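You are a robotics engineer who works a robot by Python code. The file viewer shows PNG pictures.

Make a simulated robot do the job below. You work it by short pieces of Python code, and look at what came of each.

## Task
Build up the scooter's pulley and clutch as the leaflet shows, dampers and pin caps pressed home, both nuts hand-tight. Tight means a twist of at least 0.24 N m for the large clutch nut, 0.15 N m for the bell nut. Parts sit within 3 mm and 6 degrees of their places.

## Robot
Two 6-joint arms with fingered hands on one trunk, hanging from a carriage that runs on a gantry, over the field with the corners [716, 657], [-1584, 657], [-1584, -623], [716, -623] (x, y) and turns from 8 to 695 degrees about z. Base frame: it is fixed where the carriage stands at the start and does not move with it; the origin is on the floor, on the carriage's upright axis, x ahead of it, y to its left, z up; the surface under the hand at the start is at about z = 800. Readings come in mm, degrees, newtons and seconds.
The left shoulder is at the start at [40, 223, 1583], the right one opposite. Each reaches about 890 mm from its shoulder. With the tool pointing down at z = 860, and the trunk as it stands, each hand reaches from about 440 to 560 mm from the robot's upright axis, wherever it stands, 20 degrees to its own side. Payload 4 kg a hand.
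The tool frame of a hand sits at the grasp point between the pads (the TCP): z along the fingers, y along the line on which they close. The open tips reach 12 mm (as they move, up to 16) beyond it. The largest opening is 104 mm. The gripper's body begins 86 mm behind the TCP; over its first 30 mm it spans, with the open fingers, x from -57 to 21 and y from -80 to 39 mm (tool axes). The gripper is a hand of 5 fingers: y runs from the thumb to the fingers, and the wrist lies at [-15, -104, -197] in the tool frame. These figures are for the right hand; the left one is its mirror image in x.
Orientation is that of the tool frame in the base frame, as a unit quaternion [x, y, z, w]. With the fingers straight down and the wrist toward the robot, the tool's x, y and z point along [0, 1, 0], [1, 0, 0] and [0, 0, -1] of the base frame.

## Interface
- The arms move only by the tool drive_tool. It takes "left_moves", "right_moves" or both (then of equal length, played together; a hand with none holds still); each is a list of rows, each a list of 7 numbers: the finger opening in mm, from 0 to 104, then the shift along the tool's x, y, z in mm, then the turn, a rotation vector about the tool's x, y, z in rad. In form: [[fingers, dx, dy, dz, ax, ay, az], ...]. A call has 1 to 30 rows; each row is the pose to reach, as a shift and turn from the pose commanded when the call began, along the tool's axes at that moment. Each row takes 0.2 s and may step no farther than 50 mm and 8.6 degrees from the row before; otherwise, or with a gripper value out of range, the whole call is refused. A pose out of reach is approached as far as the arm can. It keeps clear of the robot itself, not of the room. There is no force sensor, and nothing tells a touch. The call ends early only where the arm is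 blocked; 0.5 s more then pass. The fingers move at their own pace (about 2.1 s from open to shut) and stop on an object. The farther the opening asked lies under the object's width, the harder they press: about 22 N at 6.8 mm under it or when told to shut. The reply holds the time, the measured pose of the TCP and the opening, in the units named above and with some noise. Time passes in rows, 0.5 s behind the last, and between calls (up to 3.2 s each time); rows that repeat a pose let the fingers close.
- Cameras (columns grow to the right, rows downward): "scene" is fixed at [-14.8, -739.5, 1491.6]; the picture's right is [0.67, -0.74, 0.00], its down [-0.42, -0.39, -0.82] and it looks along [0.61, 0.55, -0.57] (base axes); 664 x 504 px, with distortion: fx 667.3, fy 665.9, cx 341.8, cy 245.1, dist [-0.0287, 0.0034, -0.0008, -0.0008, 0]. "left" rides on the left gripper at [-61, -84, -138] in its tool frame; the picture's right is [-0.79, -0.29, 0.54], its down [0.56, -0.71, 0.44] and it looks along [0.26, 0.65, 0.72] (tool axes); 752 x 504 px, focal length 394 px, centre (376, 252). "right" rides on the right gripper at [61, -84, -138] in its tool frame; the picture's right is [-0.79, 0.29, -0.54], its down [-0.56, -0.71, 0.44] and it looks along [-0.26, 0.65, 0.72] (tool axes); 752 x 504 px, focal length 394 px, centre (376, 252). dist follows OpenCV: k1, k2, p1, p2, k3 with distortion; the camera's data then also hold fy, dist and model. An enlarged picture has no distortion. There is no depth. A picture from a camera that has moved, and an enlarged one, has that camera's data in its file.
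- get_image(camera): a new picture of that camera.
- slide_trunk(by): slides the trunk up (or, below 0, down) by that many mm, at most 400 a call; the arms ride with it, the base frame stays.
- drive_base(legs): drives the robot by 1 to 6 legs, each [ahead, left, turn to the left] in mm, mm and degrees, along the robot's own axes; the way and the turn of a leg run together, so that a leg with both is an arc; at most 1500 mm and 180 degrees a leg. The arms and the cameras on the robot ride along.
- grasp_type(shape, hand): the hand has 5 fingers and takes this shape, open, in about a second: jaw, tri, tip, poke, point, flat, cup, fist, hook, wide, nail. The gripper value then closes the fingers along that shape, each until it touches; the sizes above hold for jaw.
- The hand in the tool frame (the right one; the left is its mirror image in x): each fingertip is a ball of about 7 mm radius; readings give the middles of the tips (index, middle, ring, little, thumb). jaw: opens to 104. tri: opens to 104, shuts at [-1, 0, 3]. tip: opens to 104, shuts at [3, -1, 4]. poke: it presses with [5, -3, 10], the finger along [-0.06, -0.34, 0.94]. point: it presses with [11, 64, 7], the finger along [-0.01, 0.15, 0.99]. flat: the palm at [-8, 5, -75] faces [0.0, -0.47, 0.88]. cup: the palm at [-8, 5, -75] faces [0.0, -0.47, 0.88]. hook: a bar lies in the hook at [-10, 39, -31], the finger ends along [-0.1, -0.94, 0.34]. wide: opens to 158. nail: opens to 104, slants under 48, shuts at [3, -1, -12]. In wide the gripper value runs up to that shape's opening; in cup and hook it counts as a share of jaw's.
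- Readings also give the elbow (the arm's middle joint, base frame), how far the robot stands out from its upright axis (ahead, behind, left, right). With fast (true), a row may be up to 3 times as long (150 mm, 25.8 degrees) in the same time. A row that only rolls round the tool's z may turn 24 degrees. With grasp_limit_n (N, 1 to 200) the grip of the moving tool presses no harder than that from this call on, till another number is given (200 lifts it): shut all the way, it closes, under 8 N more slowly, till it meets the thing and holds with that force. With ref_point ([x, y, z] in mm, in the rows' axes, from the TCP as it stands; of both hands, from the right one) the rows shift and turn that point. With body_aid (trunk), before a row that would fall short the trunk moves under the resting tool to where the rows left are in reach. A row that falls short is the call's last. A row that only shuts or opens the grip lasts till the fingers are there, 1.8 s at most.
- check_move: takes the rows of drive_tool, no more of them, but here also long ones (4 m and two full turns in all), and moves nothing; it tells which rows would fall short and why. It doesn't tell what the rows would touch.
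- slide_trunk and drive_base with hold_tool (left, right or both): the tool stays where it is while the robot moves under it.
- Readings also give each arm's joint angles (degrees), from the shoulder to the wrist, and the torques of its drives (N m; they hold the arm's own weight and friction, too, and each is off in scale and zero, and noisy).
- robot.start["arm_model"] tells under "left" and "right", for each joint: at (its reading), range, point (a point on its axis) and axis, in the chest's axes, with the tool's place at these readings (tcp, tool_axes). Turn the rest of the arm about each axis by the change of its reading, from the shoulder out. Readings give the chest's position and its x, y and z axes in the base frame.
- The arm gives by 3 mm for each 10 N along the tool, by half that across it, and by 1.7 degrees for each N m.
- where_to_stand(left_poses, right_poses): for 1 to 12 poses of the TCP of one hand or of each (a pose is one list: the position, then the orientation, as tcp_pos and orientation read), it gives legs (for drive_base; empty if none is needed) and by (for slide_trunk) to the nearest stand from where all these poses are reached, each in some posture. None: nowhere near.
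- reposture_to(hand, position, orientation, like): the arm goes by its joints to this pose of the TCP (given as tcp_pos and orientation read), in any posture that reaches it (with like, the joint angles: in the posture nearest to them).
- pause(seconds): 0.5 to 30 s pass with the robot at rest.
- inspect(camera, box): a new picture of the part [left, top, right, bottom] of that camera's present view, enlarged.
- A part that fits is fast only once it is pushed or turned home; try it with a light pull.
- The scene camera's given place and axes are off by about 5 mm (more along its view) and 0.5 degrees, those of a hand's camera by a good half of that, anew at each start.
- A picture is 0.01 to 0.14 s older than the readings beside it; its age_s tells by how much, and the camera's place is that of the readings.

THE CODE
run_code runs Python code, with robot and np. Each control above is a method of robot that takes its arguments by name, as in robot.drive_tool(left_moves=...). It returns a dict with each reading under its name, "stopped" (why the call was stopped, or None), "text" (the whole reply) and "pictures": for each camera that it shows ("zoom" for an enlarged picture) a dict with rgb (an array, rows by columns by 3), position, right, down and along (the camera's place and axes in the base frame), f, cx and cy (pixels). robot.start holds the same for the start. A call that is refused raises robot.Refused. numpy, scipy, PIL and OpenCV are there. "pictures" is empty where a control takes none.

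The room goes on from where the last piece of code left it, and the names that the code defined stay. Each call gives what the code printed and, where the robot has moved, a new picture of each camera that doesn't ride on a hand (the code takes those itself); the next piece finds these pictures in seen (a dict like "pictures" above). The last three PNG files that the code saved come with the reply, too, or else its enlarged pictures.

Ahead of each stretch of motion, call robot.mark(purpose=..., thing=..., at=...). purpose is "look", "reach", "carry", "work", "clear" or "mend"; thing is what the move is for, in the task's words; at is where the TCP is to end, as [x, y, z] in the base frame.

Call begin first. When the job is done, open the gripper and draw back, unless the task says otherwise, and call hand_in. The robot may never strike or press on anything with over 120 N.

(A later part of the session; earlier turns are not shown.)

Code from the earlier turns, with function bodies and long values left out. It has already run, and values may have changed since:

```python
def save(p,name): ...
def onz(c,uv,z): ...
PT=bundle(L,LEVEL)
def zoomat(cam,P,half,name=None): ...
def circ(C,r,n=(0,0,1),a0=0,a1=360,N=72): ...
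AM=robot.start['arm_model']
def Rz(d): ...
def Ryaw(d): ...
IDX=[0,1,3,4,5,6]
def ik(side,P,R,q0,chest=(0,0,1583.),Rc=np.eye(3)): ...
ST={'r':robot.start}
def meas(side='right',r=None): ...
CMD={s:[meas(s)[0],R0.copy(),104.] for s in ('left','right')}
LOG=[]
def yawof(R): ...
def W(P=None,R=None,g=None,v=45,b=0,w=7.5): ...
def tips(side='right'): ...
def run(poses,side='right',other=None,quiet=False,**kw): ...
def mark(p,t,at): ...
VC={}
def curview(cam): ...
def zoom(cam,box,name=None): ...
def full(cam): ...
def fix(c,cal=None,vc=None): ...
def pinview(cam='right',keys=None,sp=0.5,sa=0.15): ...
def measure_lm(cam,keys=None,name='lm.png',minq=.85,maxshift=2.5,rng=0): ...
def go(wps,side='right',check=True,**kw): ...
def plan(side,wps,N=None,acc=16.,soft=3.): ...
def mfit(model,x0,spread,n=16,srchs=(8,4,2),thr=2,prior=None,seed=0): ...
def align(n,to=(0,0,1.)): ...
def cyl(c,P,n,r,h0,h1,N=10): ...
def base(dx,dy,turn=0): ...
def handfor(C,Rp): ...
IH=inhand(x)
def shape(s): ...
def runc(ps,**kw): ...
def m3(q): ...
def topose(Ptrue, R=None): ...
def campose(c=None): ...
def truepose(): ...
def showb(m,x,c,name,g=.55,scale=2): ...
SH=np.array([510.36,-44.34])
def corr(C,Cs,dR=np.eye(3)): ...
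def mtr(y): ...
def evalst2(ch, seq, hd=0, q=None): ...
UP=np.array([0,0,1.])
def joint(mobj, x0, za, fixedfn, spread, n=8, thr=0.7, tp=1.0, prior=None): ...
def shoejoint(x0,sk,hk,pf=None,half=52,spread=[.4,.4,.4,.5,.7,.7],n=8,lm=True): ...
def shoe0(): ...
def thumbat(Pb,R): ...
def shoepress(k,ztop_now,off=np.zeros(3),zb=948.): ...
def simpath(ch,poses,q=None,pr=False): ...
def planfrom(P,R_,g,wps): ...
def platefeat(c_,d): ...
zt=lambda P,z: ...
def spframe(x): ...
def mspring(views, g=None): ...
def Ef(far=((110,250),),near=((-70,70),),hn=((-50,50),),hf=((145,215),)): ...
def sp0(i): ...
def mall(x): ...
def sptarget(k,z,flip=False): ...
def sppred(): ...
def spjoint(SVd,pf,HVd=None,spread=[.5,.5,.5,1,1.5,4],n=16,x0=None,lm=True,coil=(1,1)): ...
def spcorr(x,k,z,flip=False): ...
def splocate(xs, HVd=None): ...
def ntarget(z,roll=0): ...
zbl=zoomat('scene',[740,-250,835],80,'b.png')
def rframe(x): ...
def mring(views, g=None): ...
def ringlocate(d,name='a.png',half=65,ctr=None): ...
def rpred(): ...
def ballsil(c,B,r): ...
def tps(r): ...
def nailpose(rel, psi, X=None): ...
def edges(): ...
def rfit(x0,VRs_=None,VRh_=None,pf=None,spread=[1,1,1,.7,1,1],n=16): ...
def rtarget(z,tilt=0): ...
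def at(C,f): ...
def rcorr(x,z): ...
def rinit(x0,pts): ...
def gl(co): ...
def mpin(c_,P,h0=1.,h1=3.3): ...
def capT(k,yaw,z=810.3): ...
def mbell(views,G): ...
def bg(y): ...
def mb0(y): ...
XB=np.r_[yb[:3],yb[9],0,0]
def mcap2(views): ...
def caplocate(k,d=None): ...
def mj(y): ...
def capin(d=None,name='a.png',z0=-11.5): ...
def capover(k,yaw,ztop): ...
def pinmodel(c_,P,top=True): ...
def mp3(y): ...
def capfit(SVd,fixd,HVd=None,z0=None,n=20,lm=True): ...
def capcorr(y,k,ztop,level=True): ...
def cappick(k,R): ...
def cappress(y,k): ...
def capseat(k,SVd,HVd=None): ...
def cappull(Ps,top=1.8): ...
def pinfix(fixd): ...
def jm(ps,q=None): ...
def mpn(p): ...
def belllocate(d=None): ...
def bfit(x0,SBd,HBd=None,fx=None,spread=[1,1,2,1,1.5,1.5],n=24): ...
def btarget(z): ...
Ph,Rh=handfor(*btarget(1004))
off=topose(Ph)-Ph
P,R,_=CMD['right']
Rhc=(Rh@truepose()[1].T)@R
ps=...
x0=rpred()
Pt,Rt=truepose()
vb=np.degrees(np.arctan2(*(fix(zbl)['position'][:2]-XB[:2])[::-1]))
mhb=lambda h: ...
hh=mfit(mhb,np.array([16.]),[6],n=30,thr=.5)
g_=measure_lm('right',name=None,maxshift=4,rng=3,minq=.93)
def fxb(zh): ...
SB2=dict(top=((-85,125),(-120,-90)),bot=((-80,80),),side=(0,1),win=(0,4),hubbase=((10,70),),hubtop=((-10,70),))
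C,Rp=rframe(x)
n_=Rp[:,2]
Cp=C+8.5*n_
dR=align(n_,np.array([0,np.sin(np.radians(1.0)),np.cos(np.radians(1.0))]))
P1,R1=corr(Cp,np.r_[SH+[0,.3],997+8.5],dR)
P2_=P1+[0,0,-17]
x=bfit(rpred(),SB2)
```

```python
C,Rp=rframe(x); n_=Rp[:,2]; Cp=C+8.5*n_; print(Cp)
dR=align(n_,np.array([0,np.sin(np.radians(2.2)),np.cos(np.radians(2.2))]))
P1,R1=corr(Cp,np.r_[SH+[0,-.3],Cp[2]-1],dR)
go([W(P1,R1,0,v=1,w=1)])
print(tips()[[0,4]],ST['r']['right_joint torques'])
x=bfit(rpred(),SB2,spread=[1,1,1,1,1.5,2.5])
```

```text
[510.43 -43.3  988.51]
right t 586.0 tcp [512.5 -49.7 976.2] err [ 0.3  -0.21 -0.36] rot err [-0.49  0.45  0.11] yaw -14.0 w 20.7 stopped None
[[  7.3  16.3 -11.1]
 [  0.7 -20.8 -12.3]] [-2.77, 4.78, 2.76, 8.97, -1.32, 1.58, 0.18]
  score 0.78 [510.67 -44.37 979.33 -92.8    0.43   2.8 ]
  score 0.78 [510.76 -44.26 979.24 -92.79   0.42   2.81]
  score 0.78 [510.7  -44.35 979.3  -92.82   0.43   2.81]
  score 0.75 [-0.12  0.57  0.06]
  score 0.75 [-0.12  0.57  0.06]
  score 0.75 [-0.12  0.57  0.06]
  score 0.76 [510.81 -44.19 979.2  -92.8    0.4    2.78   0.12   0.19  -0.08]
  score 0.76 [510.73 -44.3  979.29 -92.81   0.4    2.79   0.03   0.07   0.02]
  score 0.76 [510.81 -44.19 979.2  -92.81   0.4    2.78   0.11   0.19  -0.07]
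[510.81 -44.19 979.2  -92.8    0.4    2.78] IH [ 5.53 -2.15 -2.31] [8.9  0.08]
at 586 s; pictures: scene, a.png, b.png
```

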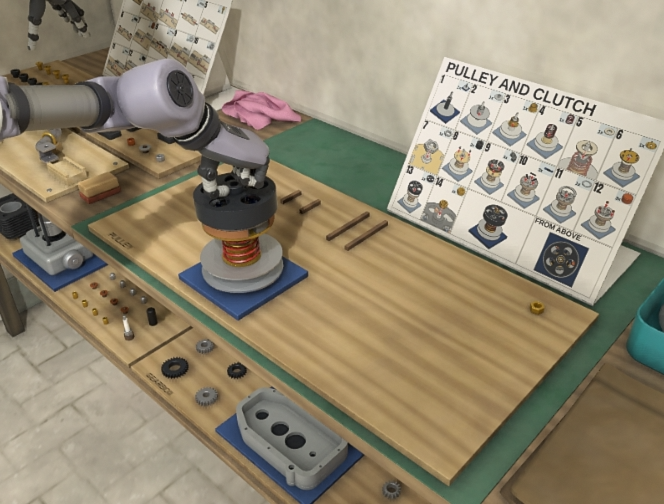

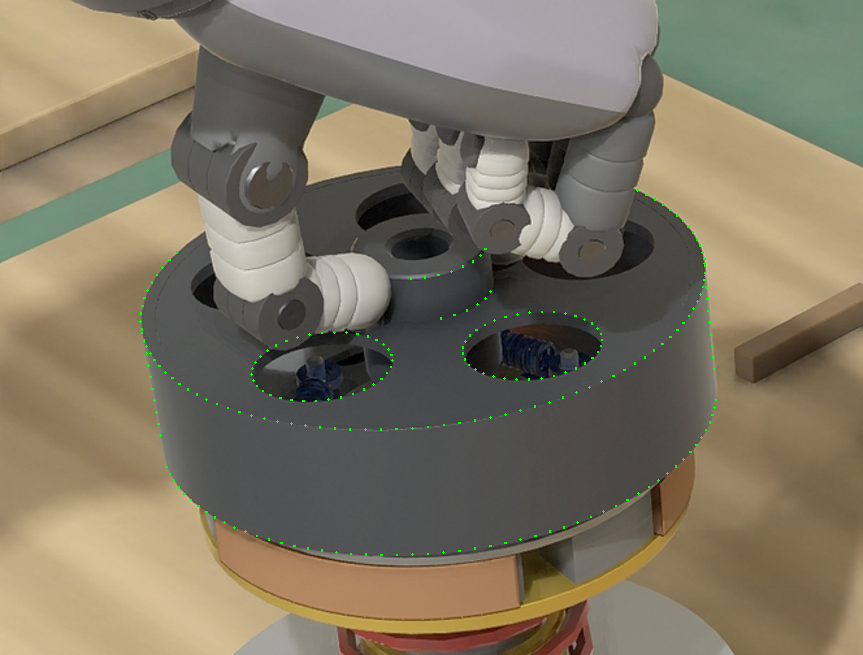

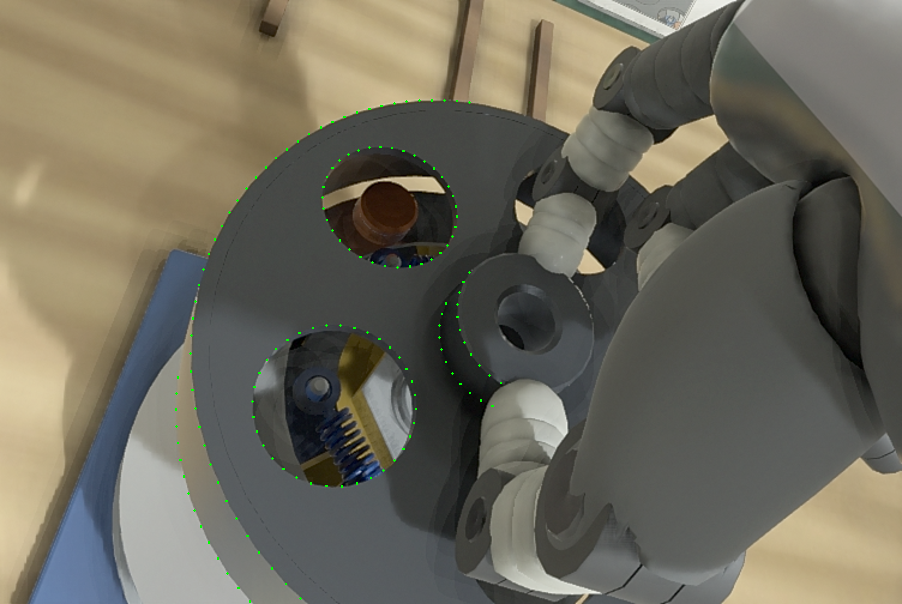

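```python
C,Rp=rframe(x); n_=Rp[:,2]; Cp=C+8.5*n_
dR=align(n_,np.array([0,np.sin(np.radians(.5)),np.cos(np.radians(.5))]))
P1,R1=corr(Cp,np.r_[SH+[0,-.1],Cp[2]-2],dR); P2_=P1+[0,0,957.3-(C[2]-2)]
go([W(P1,R1,0,v=2,w=1.2,b=1),W(P2_,R1,0,v=3.5)])
print(tips()[[0,4]],ST['r']['right_joint torques'])
x=bfit(rpred(),SB2,spread=[1,1,2,1,1.5,2.5])
```

```text
right t 588.2 tcp [511.5 -49.9 955.2] err [-0.27 -0.2   0.8 ] rot err [-0.14  0.27  0.18] yaw -14.0 w 20.8 stopped None
[[  6.6  16.8 -10.7]
 [  0.7 -20.8 -12.3]] [-2.93, 5.01, 2.13, 7.42, -0.83, 0.94, -0.01]
  score 0.81 [510.5  -44.75 958.6  -92.75   0.14   0.08]
  score 0.81 [510.46 -44.81 958.65 -92.76   0.14   0.09]
  score 0.81 [510.54 -44.7  958.56 -92.76   0.14   0.08]
  score 0.75 [ 0.37 -0.42 -0.33]
  score 0.75 [ 0.4  -0.41 -0.41]
  score 0.75 [ 0.38 -0.42 -0.35]
  score 0.79 [510.46 -44.79 958.64 -92.64   0.13   0.09  -0.02  -0.04  -0.06]
  score 0.79 [510.5  -44.73 958.59 -92.64   0.12   0.1    0.02   0.03  -0.11]
  score 0.79 [510.49 -44.75 958.6  -92.64   0.13   0.11   0.01   0.    -0.11]
[510.46 -44.79 958.64 -92.64   0.13   0.09] IH [ 5.68 -2.17 -2.3 ] [8.91 0.51]
at 588 s; pictures: scene, a.png, b.png
```

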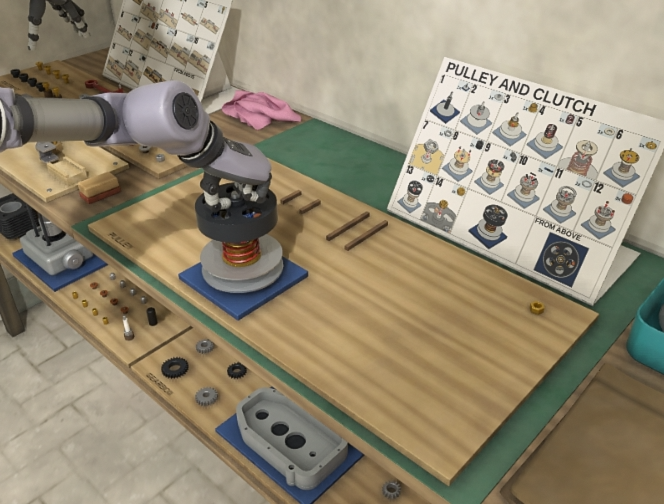

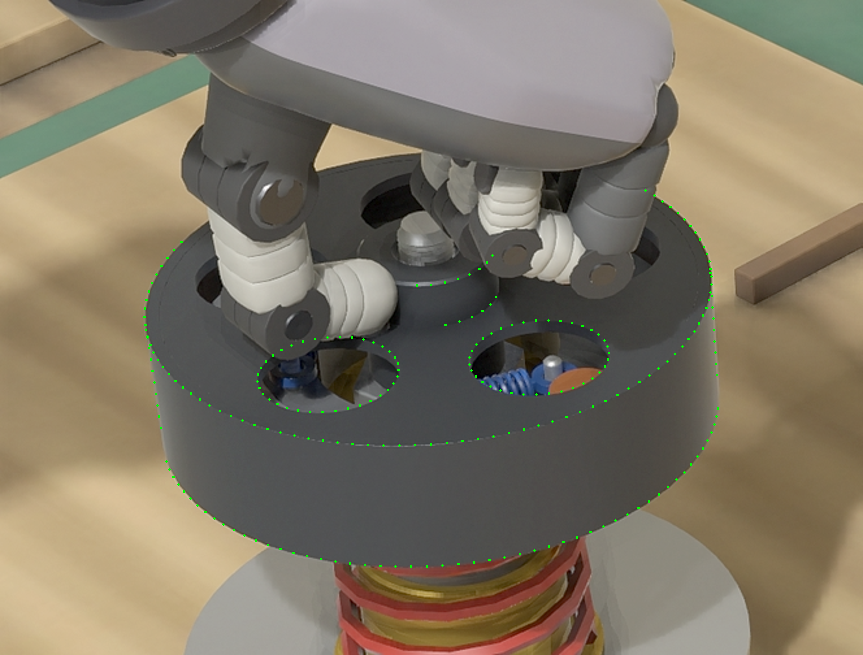

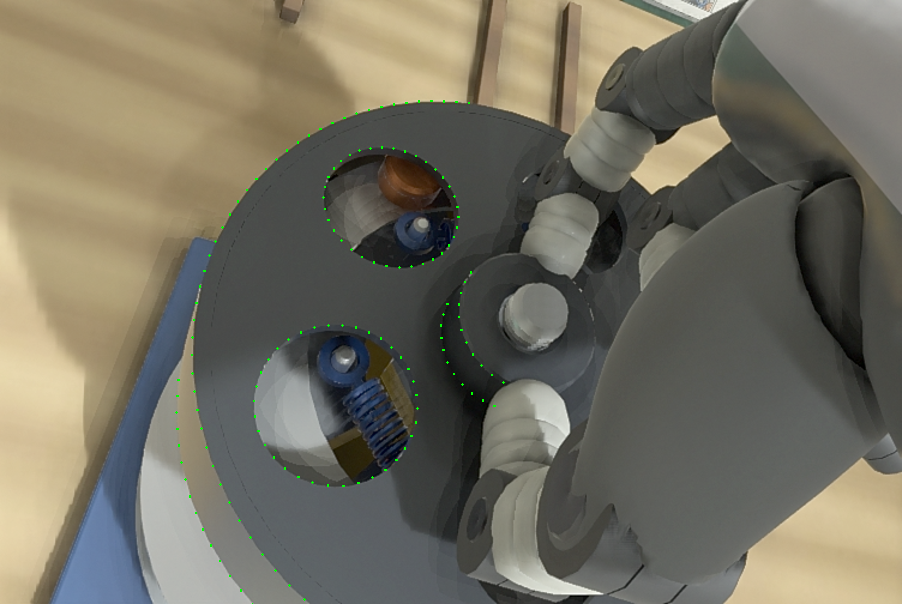

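```python
P,R,_=CMD['right']; C,Rp=rframe(x)
P1,R1=corr(C,C+[0,0,-1.5],Rz(4.5))
go([W(P1,R1,0,v=1,w=2)]); print(ST['r']['right_joint torques'])
x=bfit(rpred()+[0,0,.5,0,0,0],SB2,spread=[1,1,1,1,1,1],n=12)
```

```text
right t 589.2 tcp [512.4 -51.  954. ] err [ 0.22 -1.36  1.1 ] rot err [0.11 0.22 0.01] yaw -9.6 w 21.2 stopped None
[-4.37, 5.49, 1.83, 5.68, -0.8, 0.56, -0.09]
  score 0.80 [510.91 -44.78 958.41 -86.66   0.18   0.14]
  score 0.80 [510.87 -44.83 958.46 -86.66   0.19   0.13]
  score 0.80 [510.87 -44.82 958.45 -86.66   0.18   0.13]
  score 0.76 [ 0.87 -0.16 -0.04]
  score 0.76 [ 0.87 -0.15 -0.04]
  score 0.76 [ 0.86 -0.16 -0.01]
  score 0.78 [510.98 -44.65 958.33 -86.57   0.16   0.09   0.04   0.12  -0.02]
  score 0.78 [510.94 -44.72 958.38 -86.58   0.15   0.1    0.     0.05   0.02]
  score 0.78 [510.95 -44.71 958.37 -86.57   0.15   0.1    0.01   0.07   0.01]
[510.98 -44.65 958.33 -86.57   0.16   0.09] IH [ 5.61 -2.01 -2.54] [9.06 0.49]
at 594 s; pictures: scene, a.png, b.png
```

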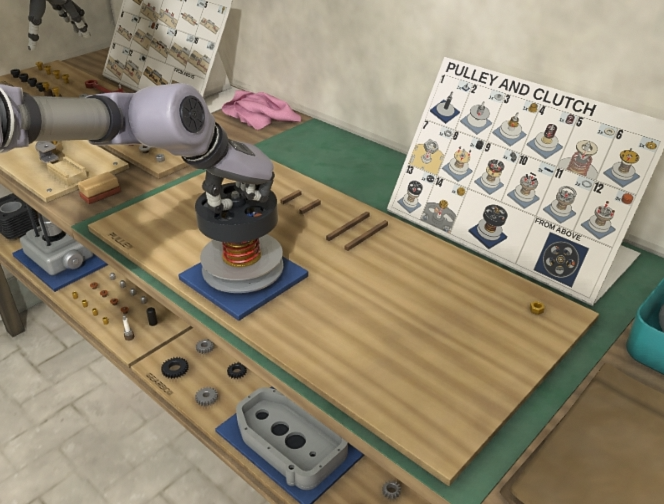

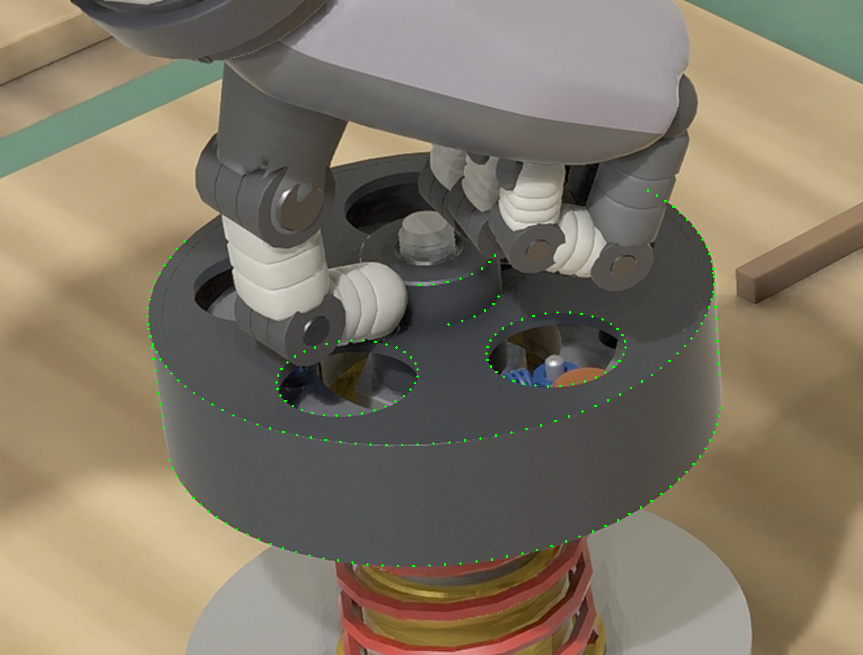

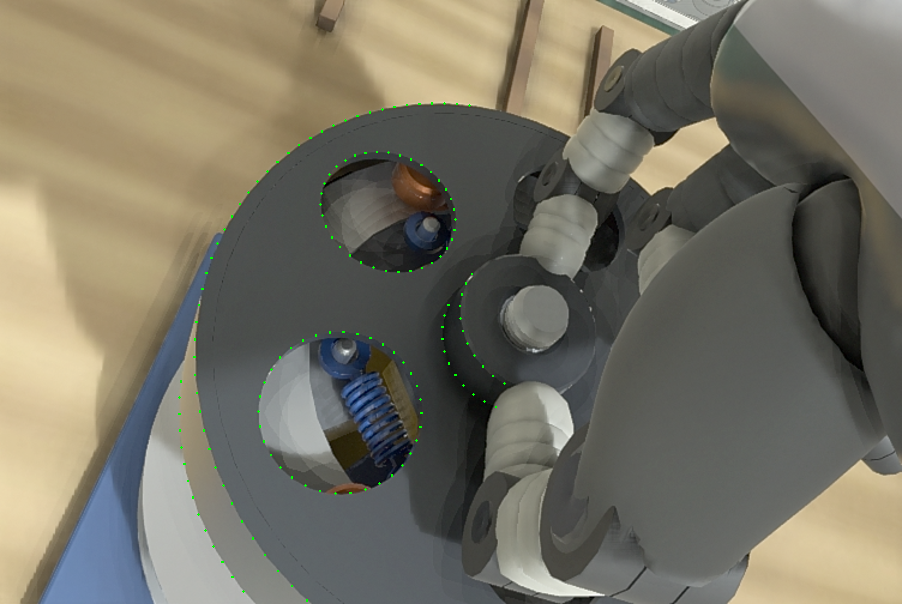

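```python
P,R,_=CMD['right']
mark('clear','bell',P+[14,-14,46])
run([(P+[0,0,1],R,30),(P+[0,0,1.5],R,40),(P+[0,0,2],R,44)],quiet=True)
go([W(P+[0,0,26],R,44,v=12,b=8),W(P+[14,-14,46],Ryaw(-5),44,v=22)])
zn=zoomat('scene',[761.9,-438.1,820],16,'a.png'); zs=zoomat('scene',np.r_[SH,968],25,'b.png')
```

```text
right t 597.3 tcp [525.5 -64.2 998.3] err [-0.68 -0.56 -0.6 ] rot err [-0.39  0.42  0.22] yaw -4.8 w 44.3 stopped None
at 597 s; pictures: scene, a.png, b.png
```

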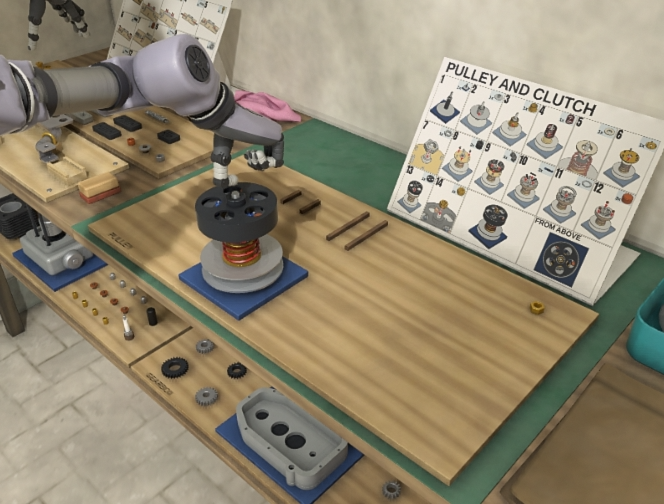

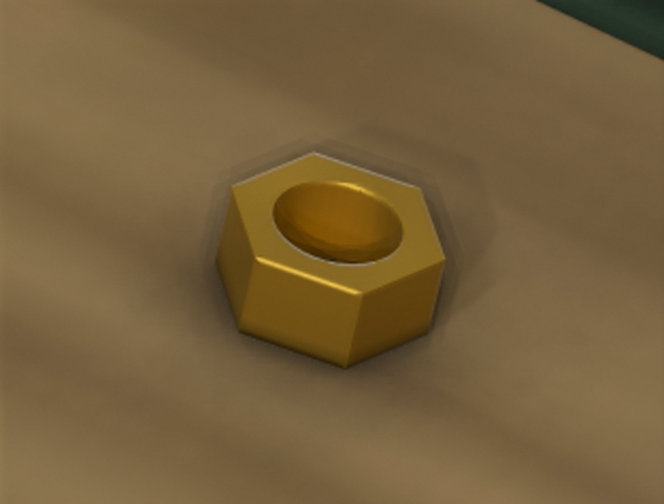

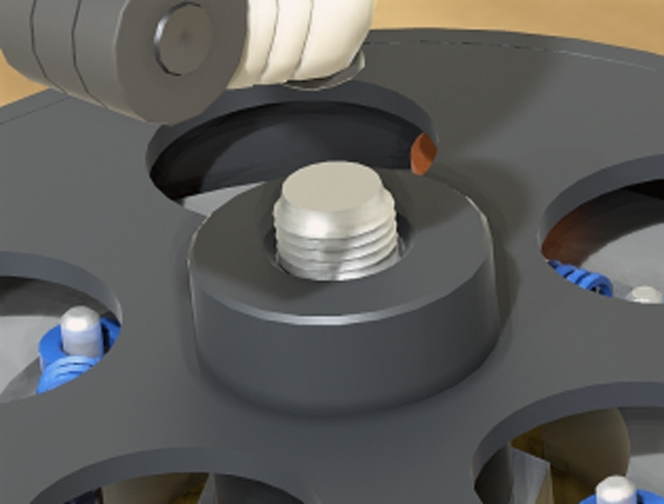

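```python
for i,r_ in enumerate(LOG[64:128],64):
    try: Pq=np.array(r_['right_tcp_pos'])
    except: continue
    sv=ST['r']; ST['r']=r_; T=tips(); Pm,Rm=meas(); ST['r']=sv
    print(i,r_['clock'],r_['right_shape'],Pq,round(yawof(Rm)),r_['right_grip_width'],T[[0,4]].tolist(),r_['right_joint torques'][-1],np.round(r_['chest position']))
```

```text
64 136.9 tri [ 464.5 -181.1  868.4] 30 46.1 [[7.3, 30.7, 4.0], [0.4, -31.9, 1.8]] 0.03 [ 179.  255. 1475.]
65 137.8 nail [ 464.7 -181.   868.4] 30 94.5 [[11.6, 57.4, 3.0], [-0.5, -57.7, 1.7]] -0.01 [ 179.  255. 1475.]
66 139.8 nail [ 464.5 -185.   845.7] 30 46.1 [[7.5, 27.0, -12.2], [0.6, -29.7, -11.9]] 0.0 [ 179.  255. 1475.]
67 140.7 tri [ 464.7 -185.   845.8] 30 95.7 [[11.3, 58.0, 3.4], [0.2, -58.9, 1.6]] 0.05 [ 179.  255. 1475.]
68 143.2 tri [ 465.4 -183.7  825.7] 30 46.1 [[8.2, 30.5, 3.9], [-0.2, -30.7, 3.1]] -0.01 [ 179.  255. 1475.]
69 144.3 tri [ 467.2 -183.1  826.2] 30 39.6 [[7.7, 25.8, 3.7], [-0.4, -28.9, 3.0]] -0.01 [ 179.  255. 1475.]
70 145.2 tri [ 466.3 -184.7  827. ] 30 25.1 [[7.2, 19.7, 3.5], [-0.3, -25.9, 4.3]] -0.23 [ 179.  256. 1475.]
71 146.5 tri [ 465.7 -182.5  840.8] 30 27.1 [[7.2, 19.7, 3.5], [-0.3, -25.0, 4.1]] 0.04 [ 179.  257. 1475.]
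72 150.4 tri [510.4 -41.3 957.3] 99 27.0 [[7.2, 19.7, 3.5], [-0.3, -25.0, 4.1]] 0.02 [ 179.  257. 1475.]
73 151.8 tri [510.4 -40.2 947.4] 99 27.3 [[7.2, 18.8, 3.9], [-0.3, -25.0, 4.1]] -0.01 [ 180.  257. 1475.]
74 152.6 tri [510.1 -40.6 947.1] 99 26.1 [[7.2, 18.8, 3.9], [-1.7, -24.0, 3.8]] 0.04 [ 180.  257. 1475.]
75 155.3 tri [513.3 -44.4 946. ] -21 27.1 [[7.2, 18.8, 3.9], [-0.4, -24.0, 3.3]] -0.08 [ 180.  257. 1475.]
76 156.4 tri [512.8 -45.3 945.1] -37 27.3 [[7.2, 18.8, 3.9], [-0.4, -24.0, 3.3]] -0.19 [ 180.  257. 1475.]
77 157.8 tri [512.8 -47.1 942.9] -37 43.7 [[8.1, 29.1, 3.7], [-0.2, -30.2, 3.3]] 0.04 [ 179.  256. 1475.]
78 158.9 tri [511.7 -45.4 963.9] -37 43.4 [[8.1, 29.1, 3.7], [-0.2, -30.2, 3.3]] -0.03 [ 179.  256. 1475.]
79 160.6 tri [511.9 -45.6 963.5] -37 43.4 [[8.1, 29.1, 3.7], [-0.2, -30.2, 3.3]] -0.05 [ 180.  256. 1539.]
80 162.5 tri [510.7 -45.3 962.6] -37 43.4 [[8.1, 29.1, 3.7], [-0.2, -30.2, 3.3]] 0.01 [ 120.  303. 1540.]
81 166.0 tri [509.7 -44.8 944.2] 82 41.8 [[7.8, 27.9, 5.1], [-0.3, -30.1, 3.4]] -0.04 [ 120.  303. 1539.]
82 167.1 tri [509.2 -44.2 944.2] 82 29.0 [[8.1, 23.5, 4.3], [0.2, -21.3, 2.9]] -0.01 [ 120.  303. 1539.]
83 171.2 tri [510.  -45.9 944.9] -170 27.0 [[7.0, 20.7, 4.0], [-1.5, -23.0, 3.2]] 0.16 [ 121.  303. 1539.]
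84 172.7 tri [510.2 -45.9 945.2] -170 41.5 [[7.8, 26.5, 4.1], [-0.2, -28.3, 3.6]] -0.04 [ 120.  303. 1539.]
85 177.4 tri [507.2 -46.8 944.7] 128 41.5 [[7.8, 26.5, 4.1], [-0.2, -28.3, 3.6]] 0.01 [ 120.  303. 1539.]
86 178.5 tri [507.4 -47.1 944.8] 128 30.0 [[6.9, 22.6, 4.0], [-0.3, -22.1, 2.7]] 0.01 [ 121.  302. 1539.]
87 183.1 tri [510.6 -46.9 944.8] -169 27.6 [[7.0, 19.5, 4.4], [-0.6, -23.0, 3.3]] -0.05 [ 121.  302. 1539.]
88 184.6 tri [509.1 -46.4 944. ] -169 40.9 [[8.0, 27.1, 4.2], [0.0, -28.2, 3.4]] -0.02 [ 120.  303. 1539.]
89 189.3 tri [508.5 -45.1 943.7] 130 40.8 [[8.0, 27.1, 4.2], [0.0, -28.2, 3.4]] 0.03 [ 121.  303. 1539.]
90 190.8 tri [508.1 -45.1 943.3] 130 29.4 [[7.0, 21.4, 3.4], [-0.2, -21.8, 2.6]] 0.0 [ 120.  303. 1539.]
91 195.4 tri [511.  -46.3 942.5] -168 27.0 [[7.0, 20.0, 3.7], [-0.8, -22.7, 2.5]] 0.02 [ 121.  302. 1539.]
92 196.9 tri [511.  -46.1 942.3] -168 41.4 [[7.6, 26.8, 4.0], [0.2, -28.3, 3.5]] 0.03 [ 120.  303. 1539.]
93 201.6 tri [508.9 -45.  942.7] 130 41.3 [[7.6, 26.8, 4.0], [0.0, -28.1, 2.7]] -0.07 [ 121.  303. 1539.]
94 202.7 tri [508.6 -45.3 942.4] 130 28.7 [[7.3, 21.3, 4.2], [-0.3, -22.3, 2.7]] -0.04 [ 121.  302. 1539.]
95 205.9 tri [512.  -42.7 941.4] -50 26.2 [[7.3, 21.3, 4.2], [1.4, -21.4, 3.1]] -0.08 [ 122.  303. 1538.]
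96 207.5 tri [513.9 -47.7 947.1] -110 20.1 [[7.2, 14.4, 2.5], [-2.2, -16.3, 2.1]] -0.16 [ 121.  302. 1539.]
97 208.8 tri [512.4 -49.7 947.4] -110 32.0 [[8.0, 23.4, 3.4], [0.1, -21.2, 1.7]] -0.13 [ 121.  302. 1539.]
98 211.4 tri [512.3 -45.9 942.2] -45 41.5 [[8.1, 27.1, 4.3], [0.1, -28.8, 3.1]] -0.02 [ 121.  302. 1539.]
99 212.1 tri [512.2 -45.7 942.5] -45 31.1 [[7.5, 22.2, 3.5], [-0.1, -25.1, 2.6]] -0.04 [ 121.  302. 1539.]
100 213.5 tri [512.4 -45.6 942.3] -60 26.9 [[6.9, 19.6, 3.9], [-0.4, -23.1, 2.8]] 0.06 [ 121.  302. 1539.]
101 215.2 tri [513.7 -45.9 944.2] -90 29.5 [[6.9, 19.6, 3.9], [1.5, -24.0, 2.7]] -0.01 [ 122.  301. 1539.]
102 215.9 tri [511.9 -46.3 942.5] -90 33.4 [[7.0, 21.9, 3.8], [2.1, -25.3, 2.9]] -0.1 [ 122.  302. 1539.]
103 219.4 tri [509.  -44.4 942.3] 89 41.1 [[8.2, 27.6, 3.7], [-0.3, -28.3, 3.2]] -0.09 [ 121.  302. 1539.]
104 220.5 tri [509.2 -44.1 942.4] 89 30.3 [[6.8, 21.4, 3.4], [-0.4, -22.9, 2.6]] -0.13 [ 121.  302. 1539.]
105 222.4 tri [513.8 -46.7 946. ] 45 24.7 [[7.0, 17.4, 2.3], [1.3, -15.7, 0.9]] 0.11 [ 121.  300. 1538.]
106 223.7 tri [511.3 -45.4 942.8] 44 34.8 [[7.7, 24.5, 4.1], [-0.3, -31.2, 4.2]] 0.05 [ 121.  301. 1538.]
107 226.4 tri [510.7 -43.2 941. ] 4 40.9 [[8.7, 26.7, 4.3], [-0.5, -29.2, 2.8]] -0.06 [ 121.  301. 1539.]
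108 227.1 tri [512.3 -45.5 941.7] 4 31.0 [[6.3, 21.1, 3.7], [-0.4, -26.9, 2.3]] -0.06 [ 121.  301. 1538.]
109 228.6 tri [511.1 -43.8 941.7] -8 25.1 [[7.4, 19.0, 3.9], [-3.1, -23.1, 2.6]] 0.09 [ 121.  301. 1538.]
110 230.0 tri [510.1 -44.7 940.6] -17 24.7 [[7.4, 19.0, 3.9], [-4.7, -21.9, 2.3]] 0.43 [ 121.  301. 1538.]
111 231.5 tri [512.3 -44.5 941.2] -18 37.8 [[8.1, 25.4, 4.1], [-1.4, -27.6, 3.0]] -0.04 [ 121.  301. 1538.]
112 234.6 tri [ 401.3 -359.9  977.3] -5 28.0 [[5.8, 21.0, 4.4], [0.0, -21.9, 3.5]] 0.03 [ 120.  303. 1539.]
113 236.1 tri [ 485.2 -407.1  975.9] -5 28.0 [[5.8, 21.0, 4.4], [0.0, -21.9, 3.5]] 0.0 [ 203.  256. 1539.]
114 237.8 tri [ 484.9 -408.2  878.3] -5 28.0 [[5.8, 21.0, 4.4], [0.0, -21.9, 3.5]] 0.03 [ 204.  255. 1440.]
115 239.5 tri [ 483.1 -403.2  827.7] -5 26.4 [[6.5, 19.6, 4.5], [1.0, -22.2, 3.2]] -0.07 [ 204.  254. 1440.]
116 240.2 tri [ 482.  -403.8  826.5] -5 12.8 [[7.6, 11.8, 4.5], [1.7, -19.8, 3.9]] -0.17 [ 204.  254. 1440.]
117 241.8 tri [ 484.2 -403.8  844.7] -5 0.1 [[5.2, -0.3, 2.8], [-0.2, -13.0, 4.2]] -0.04 [ 204.  255. 1440.]
118 245.4 tri [545.7 -63.6 960.6] 10 0.1 [[5.2, -0.3, 2.8], [2.1, -11.6, 3.0]] 0.0 [ 204.  255. 1440.]
119 246.3 tri [544.  -65.9 952. ] 10 0.1 [[4.8, -1.2, 3.4], [2.1, -11.6, 3.0]] -0.04 [ 204.  255. 1440.]
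120 247.7 tri [545.4 -63.5 942.4] 10 0.1 [[4.7, -1.5, 3.3], [1.8, -11.9, 4.3]] -0.13 [ 205.  255. 1440.]
121 248.4 tri [545.4 -63.8 942. ] 10 0.1 [[4.7, -1.5, 3.3], [1.8, -11.9, 4.3]] -0.16 [ 204.  254. 1440.]
122 249.1 tri [545.7 -63.2 942.4] 10 0.1 [[5.2, -3.4, 2.7], [0.9, -12.8, 4.8]] -0.12 [ 204.  255. 1440.]
123 249.9 tri [545.3 -63.7 942.1] 10 27.8 [[8.2, 24.2, 1.9], [-0.8, -20.6, 3.1]] -0.05 [ 204.  255. 1440.]
124 253.1 tri [ 422.1 -305.6  866.1] -25 21.7 [[7.4, 17.3, 4.4], [-0.9, -18.0, 2.0]] -0.03 [ 204.  255. 1440.]
125 254.0 tip [ 422.1 -305.5  866.1] -25 94.2 [[11.1, 56.9, 2.9], [-0.3, -58.7, 2.3]] -0.02 [ 204.  255. 1440.]
126 265.0 tip [ 422.  -304.6  824.7] -25 24.1 [[6.7, 15.6, 4.4], [-0.3, -17.5, 2.3]] 0.05 [ 204.  255. 1440.]
127 266.5 tip [ 422.2 -304.8  825. ] -25 6.5 [[5.9, 8.6, 3.6], [-0.5, -9.7, 2.7]] -0.07 [ 204.  255. 1440.]
at 597 s; pictures: none, as the robot has not moved
```

```python
def mhex(views,ap=9.5,h=10.,rb=6.24):
    # x: top middle, bearing of a flat's normal, tilts; per view: which parts are seen
    def m(x):
        C,Rr=rframe(x); o=[]; n=Rr[:,2]
        for c_,d in views:
            v=fix(c_)['position']-C; vb=np.degrees(np.arctan2((Rr.T@v)[1],(Rr.T@v)[0]))
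            for key,hh in (('top',0),('bot',-h)):
                for k in d.get(key,()):
                    a=np.radians(60*k); u=np.array([np.cos(a),np.sin(a),0]); w=np.array([-u[1],u[0],0]); t=np.linspace(-.42*ap,.42*ap,12)[:,None]
                    o.append((c_,C+(ap*u+t*w+[0,0,hh])@Rr.T))
            for k in d.get('edge',()):
                a=np.radians(60*k+30); t=np.linspace(-1,-h+1,10)[:,None]; o.append((c_,C+((ap/.866-.08)*np.array([np.cos(a),np.sin(a),0])+t*[0,0,1])@Rr.T))
            for a0,a1 in d.get('bore',()):
                a=np.radians(vb+np.linspace(a0,a1,max(6,int((a1-a0)/9)))); o.append((c_,C+np.c_[rb*np.cos(a),rb*np.sin(a),0*a]@Rr.T))
        return o
    return m
fn_=fix(zn); cs_=np.array([onz(fn_,uv,823.6) for uv in [(313,152),(420,187),(446,260),(362,294),(256,258),(231,187)]]); c_=cs_.mean(0); print(c_,np.degrees(np.arctan2(*(cs_-c_).T[1::-1])).round(1),np.linalg.norm(cs_-c_,axis=1).round(2))
A0=(np.degrees(np.arctan2(*(cs_[0]-c_)[1::-1]))-30)%60
vb=np.degrees(np.arctan2(*(fn_['position']-c_)[1::-1])); near=[k for k in range(6) if np.cos(np.radians(A0+60*k-vb))>.3]; print(A0,vb,near)
m=mhex([(zn,dict(top=range(6),bot=near,bore=((-80,80),)))])
y=mfit(lambda y:m(np.r_[y[:2],823.6,y[2],0,0]),np.r_[c_[:2],A0],[.5,.5,3],n=12,thr=.7); XN=np.r_[y[:2],823.6,y[2],0,0]; showb(m,XN,zn,'a.png',g=.8,scale=1.2)
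print(ST['r']['trunk travel left (down, up)'],ST['r']['chest position'])
def yawspan(ch,z=981):
    q=np.array([-10,15,0,80,0,-40,0.]); q,e=ik('right',np.r_[SH,z],Ryaw(0),q,np.array(ch,float)); out={}
    for sg in (1,-1):
        q2=q.copy()
        for yw in np.arange(0,sg*250,sg*20):
            q2,e=ik('right',np.r_[SH,z],Ryaw(yw),q2,np.array(ch,float)); out[int(yw)]=round(m3(q2)) if e<.5 else -99
    return [out[k] for k in sorted(out)]
print(list(range(-240,250,20)))
for st in [(120,303,1577),(120,340,1577),(120,340,1550),(90,340,1560),(150,340,1580),(120,370,1560)]: print(st,yawspan(st))
```

```text
[ 761.74 -438.41  823.6 ] [  41.7  -17.7  -78.7 -138.8  162.2  102.2] [11.   11.12 11.04 10.9  10.96 10.96]
11.726737507678799 -158.858079434379 [2, 3, 4]
  score 0.84 [ 761.82 -438.31   11.48]
  score 0.84 [ 761.82 -438.31   11.47]
  score 0.84 [ 761.82 -438.31   11.55]
[-672.0, 128.0] [277.9, 305.2, 1500.1]
[-240, -220, -200, -180, -160, -140, -120, -100, -80, -60, -40, -20, 0, 20, 40, 60, 80, 100, 120, 140, 160, 180, 200, 220, 240]
(120, 303, 1577) [-99, -99, -99, -99, 4, 2, 0, -1, 0, 2, 5, 10, 16, 23, 28, 30, 28, 19, 9, 3, 1, -99, -99, -99, -99]
(120, 340, 1577) [-99, -99, -99, -99, 5, 6, 4, 4, 5, 7, 11, 16, 22, 29, 33, 34, 32, 19, 10, 5, 3, -99, -99, -99, -99]
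(120, 340, 1550) [-99, -99, -99, -99, -99, 5, 4, 4, 5, 7, 12, 18, 24, 31, 36, 37, 31, 17, 6, -99, -99, -99, -99, -99, -99]
(90, 340, 1560) [-99, -99, -99, -99, 5, 6, 4, 4, 5, 7, 11, 16, 22, 28, 32, 33, 30, 17, 9, 5, 3, -99, -99, -99, -99]
(150, 340, 1580) [-99, -99, -99, -99, 3, 6, 4, 4, 5, 7, 11, 17, 23, 30, 35, 36, 34, 21, 10, 3, -99, -99, -99, -99, -99]
(120, 370, 1560) [-99, -99, -99, 0, 3, 8, 8, 8, 9, 12, 16, 22, 29, 35, 39, 39, 31, 18, 8, 3, 0, -99, -99, -99, -99]
at 597 s; pictures: a.png
```

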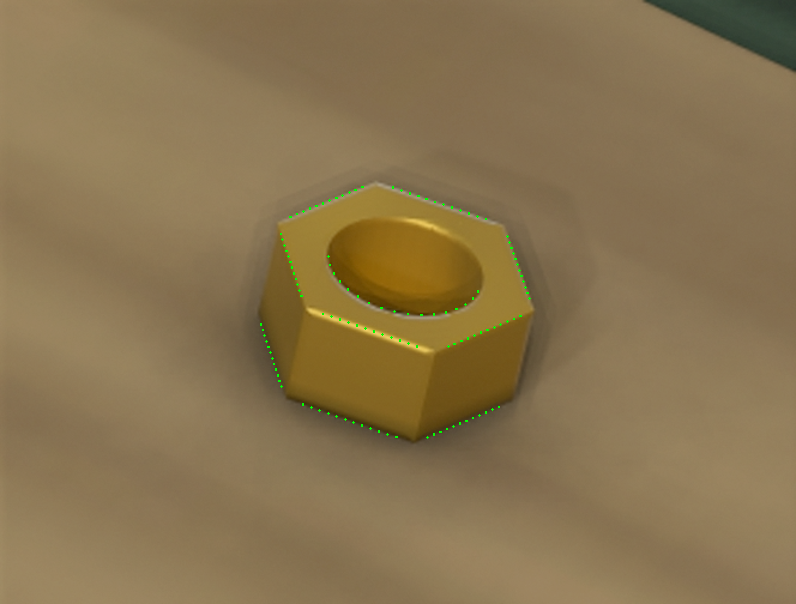

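```python
c=full('scene'); save(c,'a.png')
z=zoomat('scene',XN[:3],45,'b.png')
z2=zoomat('right',np.r_[SH,970],40,'c.png')
print(AM['right']['range'], IDX)
```

```text
[[-66.0, 170.0], [-23.0, 147.0], [0.0, 0.0], [2.0, 144.0], [-164.0, 164.0], [-115.0, 115.0], [-172.0, 172.0]] [0, 1, 3, 4, 5, 6]
at 597 s; pictures: a.png, b.png, c.png
```

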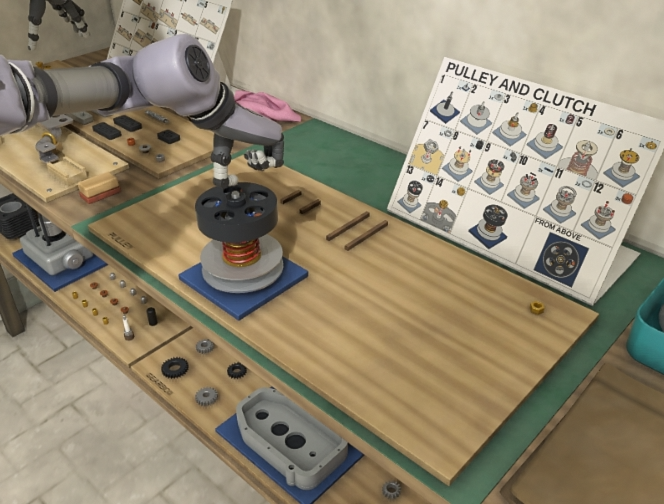

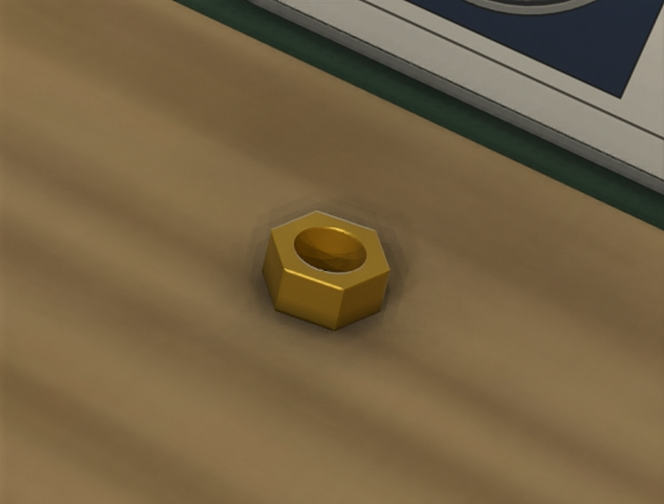

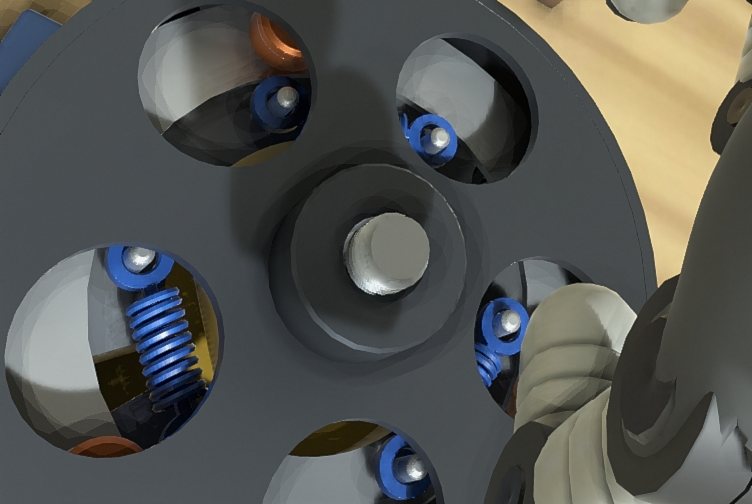

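```python
z=zoom('scene',[385,170,525,276],'a.png')
print(np.round(XN,2))
for st in [(380,0,1500),(380,-20,1500),(330,-20,1500),(330,-60,1500),(300,-40,1500),(278,0,1500),(278,-60,1500),(278,-100,1500),(330,-60,1460),(350,40,1500)]:
    print(st,evalst2(st,[((759,-440,826),-1.5),((759,-440,900),-1.5),((759,-440,1010),-1.5),((759,-440,826),58.5),((759,-440,826),-61.5)])[0])
```

```text
[ 761.82 -438.31  823.6    11.48    0.      0.  ]
(380, 0, 1500) [25, 31, 31, 33, 13]
(380, -20, 1500) [22, 28, 29, 31, 11]
(330, -20, 1500) [21, 25, 35, 21, 10]
(330, -60, 1500) [16, 20, 27, 25, 6]
(300, -40, 1500) [18, 21, 29, 5, 8]
(278, 0, 1500) [21, 25, 33, -23, 11]
(278, -60, 1500) [15, 18, 23, -5, 6]
(278, -100, 1500) [11, 12, 16, 20, 2]
(330, -60, 1460) [18, 22, 27, 28, 6]
(350, 40, 1500) [26, 34, 39, -9, 16]
at 597 s; pictures: a.png
```

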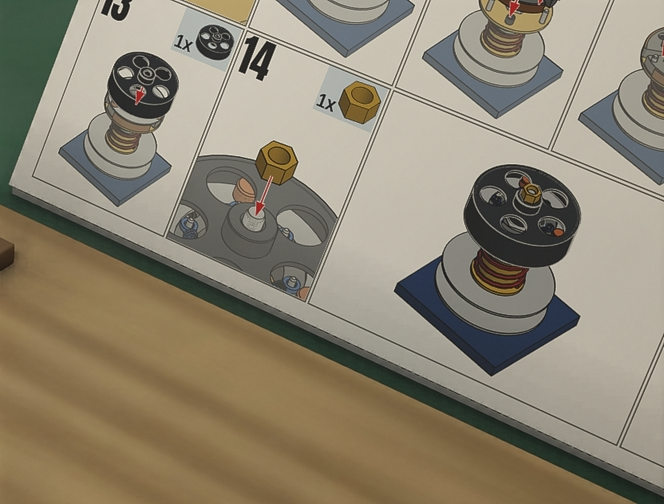

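```python
for st in [(369,-56,1577),(369,-26,1560),(369,0,1577),(369,0,1560),(400,0,1560),(380,20,1560)]:
    print(st,evalst2(st,[((759,-440,826),-1.5),((759,-440,900),-1.5),((759,-440,1010),-1.5),((759,-440,826),58.5)])[0])
print(list(range(-240,241,20)))
for st in [(120,340,1577),(120,370,1560),(150,370,1560),(150,340,1577),(120,400,1560),(150,400,1560),(180,400,1560),(100,340,1560)]:
    print(st,yawspan(st))
```

```text
(369, -56, 1577) [14, 17, 24, -14]
(369, -26, 1560) [17, 22, 31, -12]
(369, 0, 1577) [15, 24, 33, -31]
(369, 0, 1560) [17, 25, 35, -21]
(400, 0, 1560) [17, 26, 37, -11]
(380, 20, 1560) [17, 26, 37, -24]
[-240, -220, -200, -180, -160, -140, -120, -100, -80, -60, -40, -20, 0, 20, 40, 60, 80, 100, 120, 140, 160, 180, 200, 220, 240]
(120, 340, 1577) [-99, -99, -99, -99, 5, 6, 4, 4, 5, 7, 11, 16, 22, 29, 33, 34, 32, 19, 10, 5, 3, -99, -99, -99, -99]
(120, 370, 1560) [-99, -99, -99, 0, 3, 8, 8, 8, 9, 12, 16, 22, 29, 35, 39, 39, 31, 18, 8, 3, 0, -99, -99, -99, -99]
(150, 370, 1560) [-99, -99, -99, -99, 0, 6, 8, 8, 9, 12, 17, 23, 30, 37, 41, 42, 34, 19, 8, 0, -99, -99, -99, -99, -99]
(150, 340, 1577) [-99, -99, -99, -99, 2, 6, 4, 4, 5, 7, 12, 17, 24, 31, 35, 36, 34, 20, 9, 2, -99, -99, -99, -99, -99]
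(120, 400, 1560) [-99, -99, -99, 3, 5, 10, 11, 12, 13, 16, 21, 27, 33, 39, 42, 41, 31, 18, 9, 5, -99, -99, -99, -99, -99]
(150, 400, 1560) [-99, -99, -99, -99, 2, 8, 12, 12, 14, 17, 22, 28, 34, 36, 45, 44, 33, 19, 8, 2, -99, -99, -99, -99, -99]
(180, 400, 1560) [-99, -99, -99, -99, -99, 6, 13, 13, 15, 18, 24, 30, 31, 31, 41, 48, 37, 21, 9, 1, -99, -99, -99, -99, -99]
(100, 340, 1560) [-99, -99, -99, -99, 4, 6, 4, 4, 5, 7, 11, 16, 23, 29, 33, 34, 30, 17, 8, 3, 2, -99, -99, -99, -99]
at 597 s; pictures: none, as the robot has not moved
```

```python
YN=-1.3; PCN=np.array([3.2,-1.,0]); PN=np.r_[XN[:2],826.3]-Ryaw(YN)@PCN
mark('reach','bell nut',PN)
base(91,-305)
shape('tip')
ch=np.array(ST['r']['chest position'])
ps=plan('right',[W(PN+[0,0,70],Ryaw(YN),36,b=40),W(PN+[0,0,24],None,36,v=25)])
print(len(ps),jm(ps)[:2]); runc(ps)
print(tips())
```

```text
base [369.5, 4.8, 0.3] [369.0, 3.7, 1499.7] None
right t 599.6 tcp [ 617.3 -364.8  998.7] err [0. 0. 0.] rot err [-0.23  0.42  0.22] yaw -4.8 w 44.3 stopped None
tip [[10.9, 57.6, 2.7], [-10.5, -3.4, -46.4], [-25.7, -8.1, -56.4], [-43.2, -9.3, -62.2], [0.5, -59.6, 2.4]] 93.8
12 ([2, 4, 5, 5, 6, 6, 6, 6, 5, 2, 1, 0], [19, 22, 27, 32, 32, 32, 30, 29, 28, 27, 26, 26])
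right t 604.2 tcp [ 762.2 -442.4  848.6] err [-0.55 -0.86 -1.7 ] rot err [-0.24  0.08  0.17] yaw -1.1 w 36.9 stopped None
[[  8.3  23.    4.9]
 [-10.5  -3.4 -46.4]
 [-25.7  -7.4 -53.8]
 [-43.2  -9.3 -62.2]
 [  0.2 -25.9   3. ]]
at 604 s; pictures: scene
```

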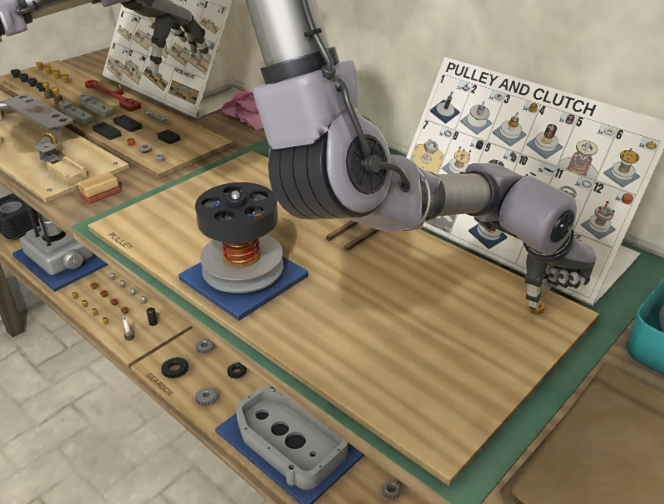

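```python
zh=zoomat('right',XN[:3]+[0,0,8],36,'a.png'); zs=zoomat('scene',XN[:3]+[0,0,8],45,'b.png')
m=mhex([(zh,dict(top=range(6),bot=range(6),edge=range(6),bore=((0,360),)))])
showb(m,XN,zh,'c.png',g=.8,scale=1.3)
v=fix(zh)['position']-XN[:3]; print(np.degrees(np.arctan2(v[1],v[0])), campose())
```

```text
143.8251470103905 (array([ 761.84, -442.24,  850.98]), array([[ 0.02,  1.  , -0.  ],
       [ 1.  , -0.02, -0.01],
       [-0.01, -0.  , -1.  ]]))
at 604 s; pictures: a.png, b.png, c.png
```

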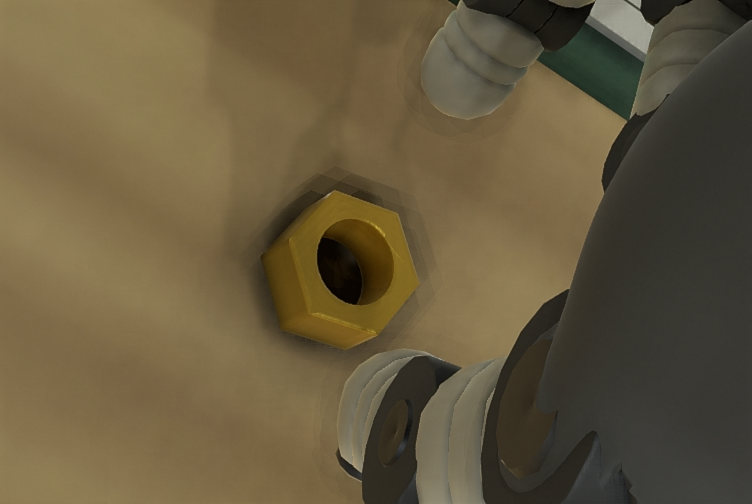

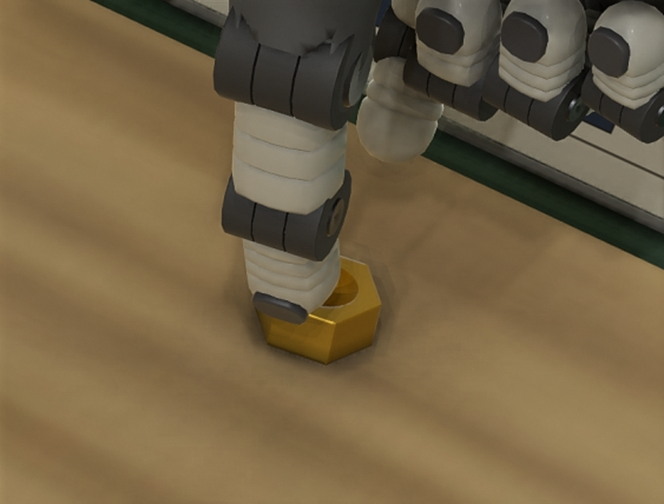

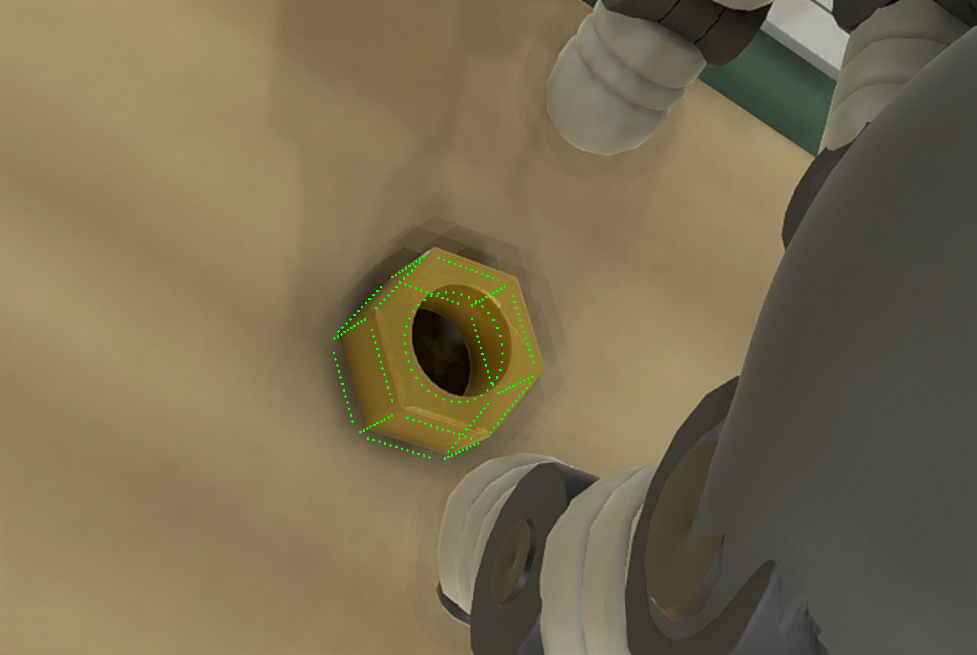

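```python
m=mhex([(zh,dict(top=(0,4,5),bot=(2,3),edge=(3,),bore=((0,360),)))])
f=lambda t: m(np.r_[XN[:3]-t[:3],t[3],0,0])
t=mfit(f,np.r_[0,0,0,XN[3]],[1.5,1.5,1.5,1],n=24,thr=.7,prior=[3,3,1.5,5])
showb(f,t,zh,'c.png',g=.8,scale=1.3)
VC[curview('right')]=np.r_[t[:3],0,0,0]
print(t,truepose()[0],CMD['right'][0],meas()[0])
```

```text
score 0.80 [-0.17 -0.21 -2.13 11.66]
  score 0.80 [-0.17 -0.21 -2.12 11.67]
  score 0.80 [-0.17 -0.2  -2.11 11.66]
[-0.17 -0.21 -2.13 11.66] [ 761.67 -442.45  848.85] [ 762.75 -441.54  850.3 ] [ 762.2 -442.4  848.6]
at 604 s; pictures: c.png
```

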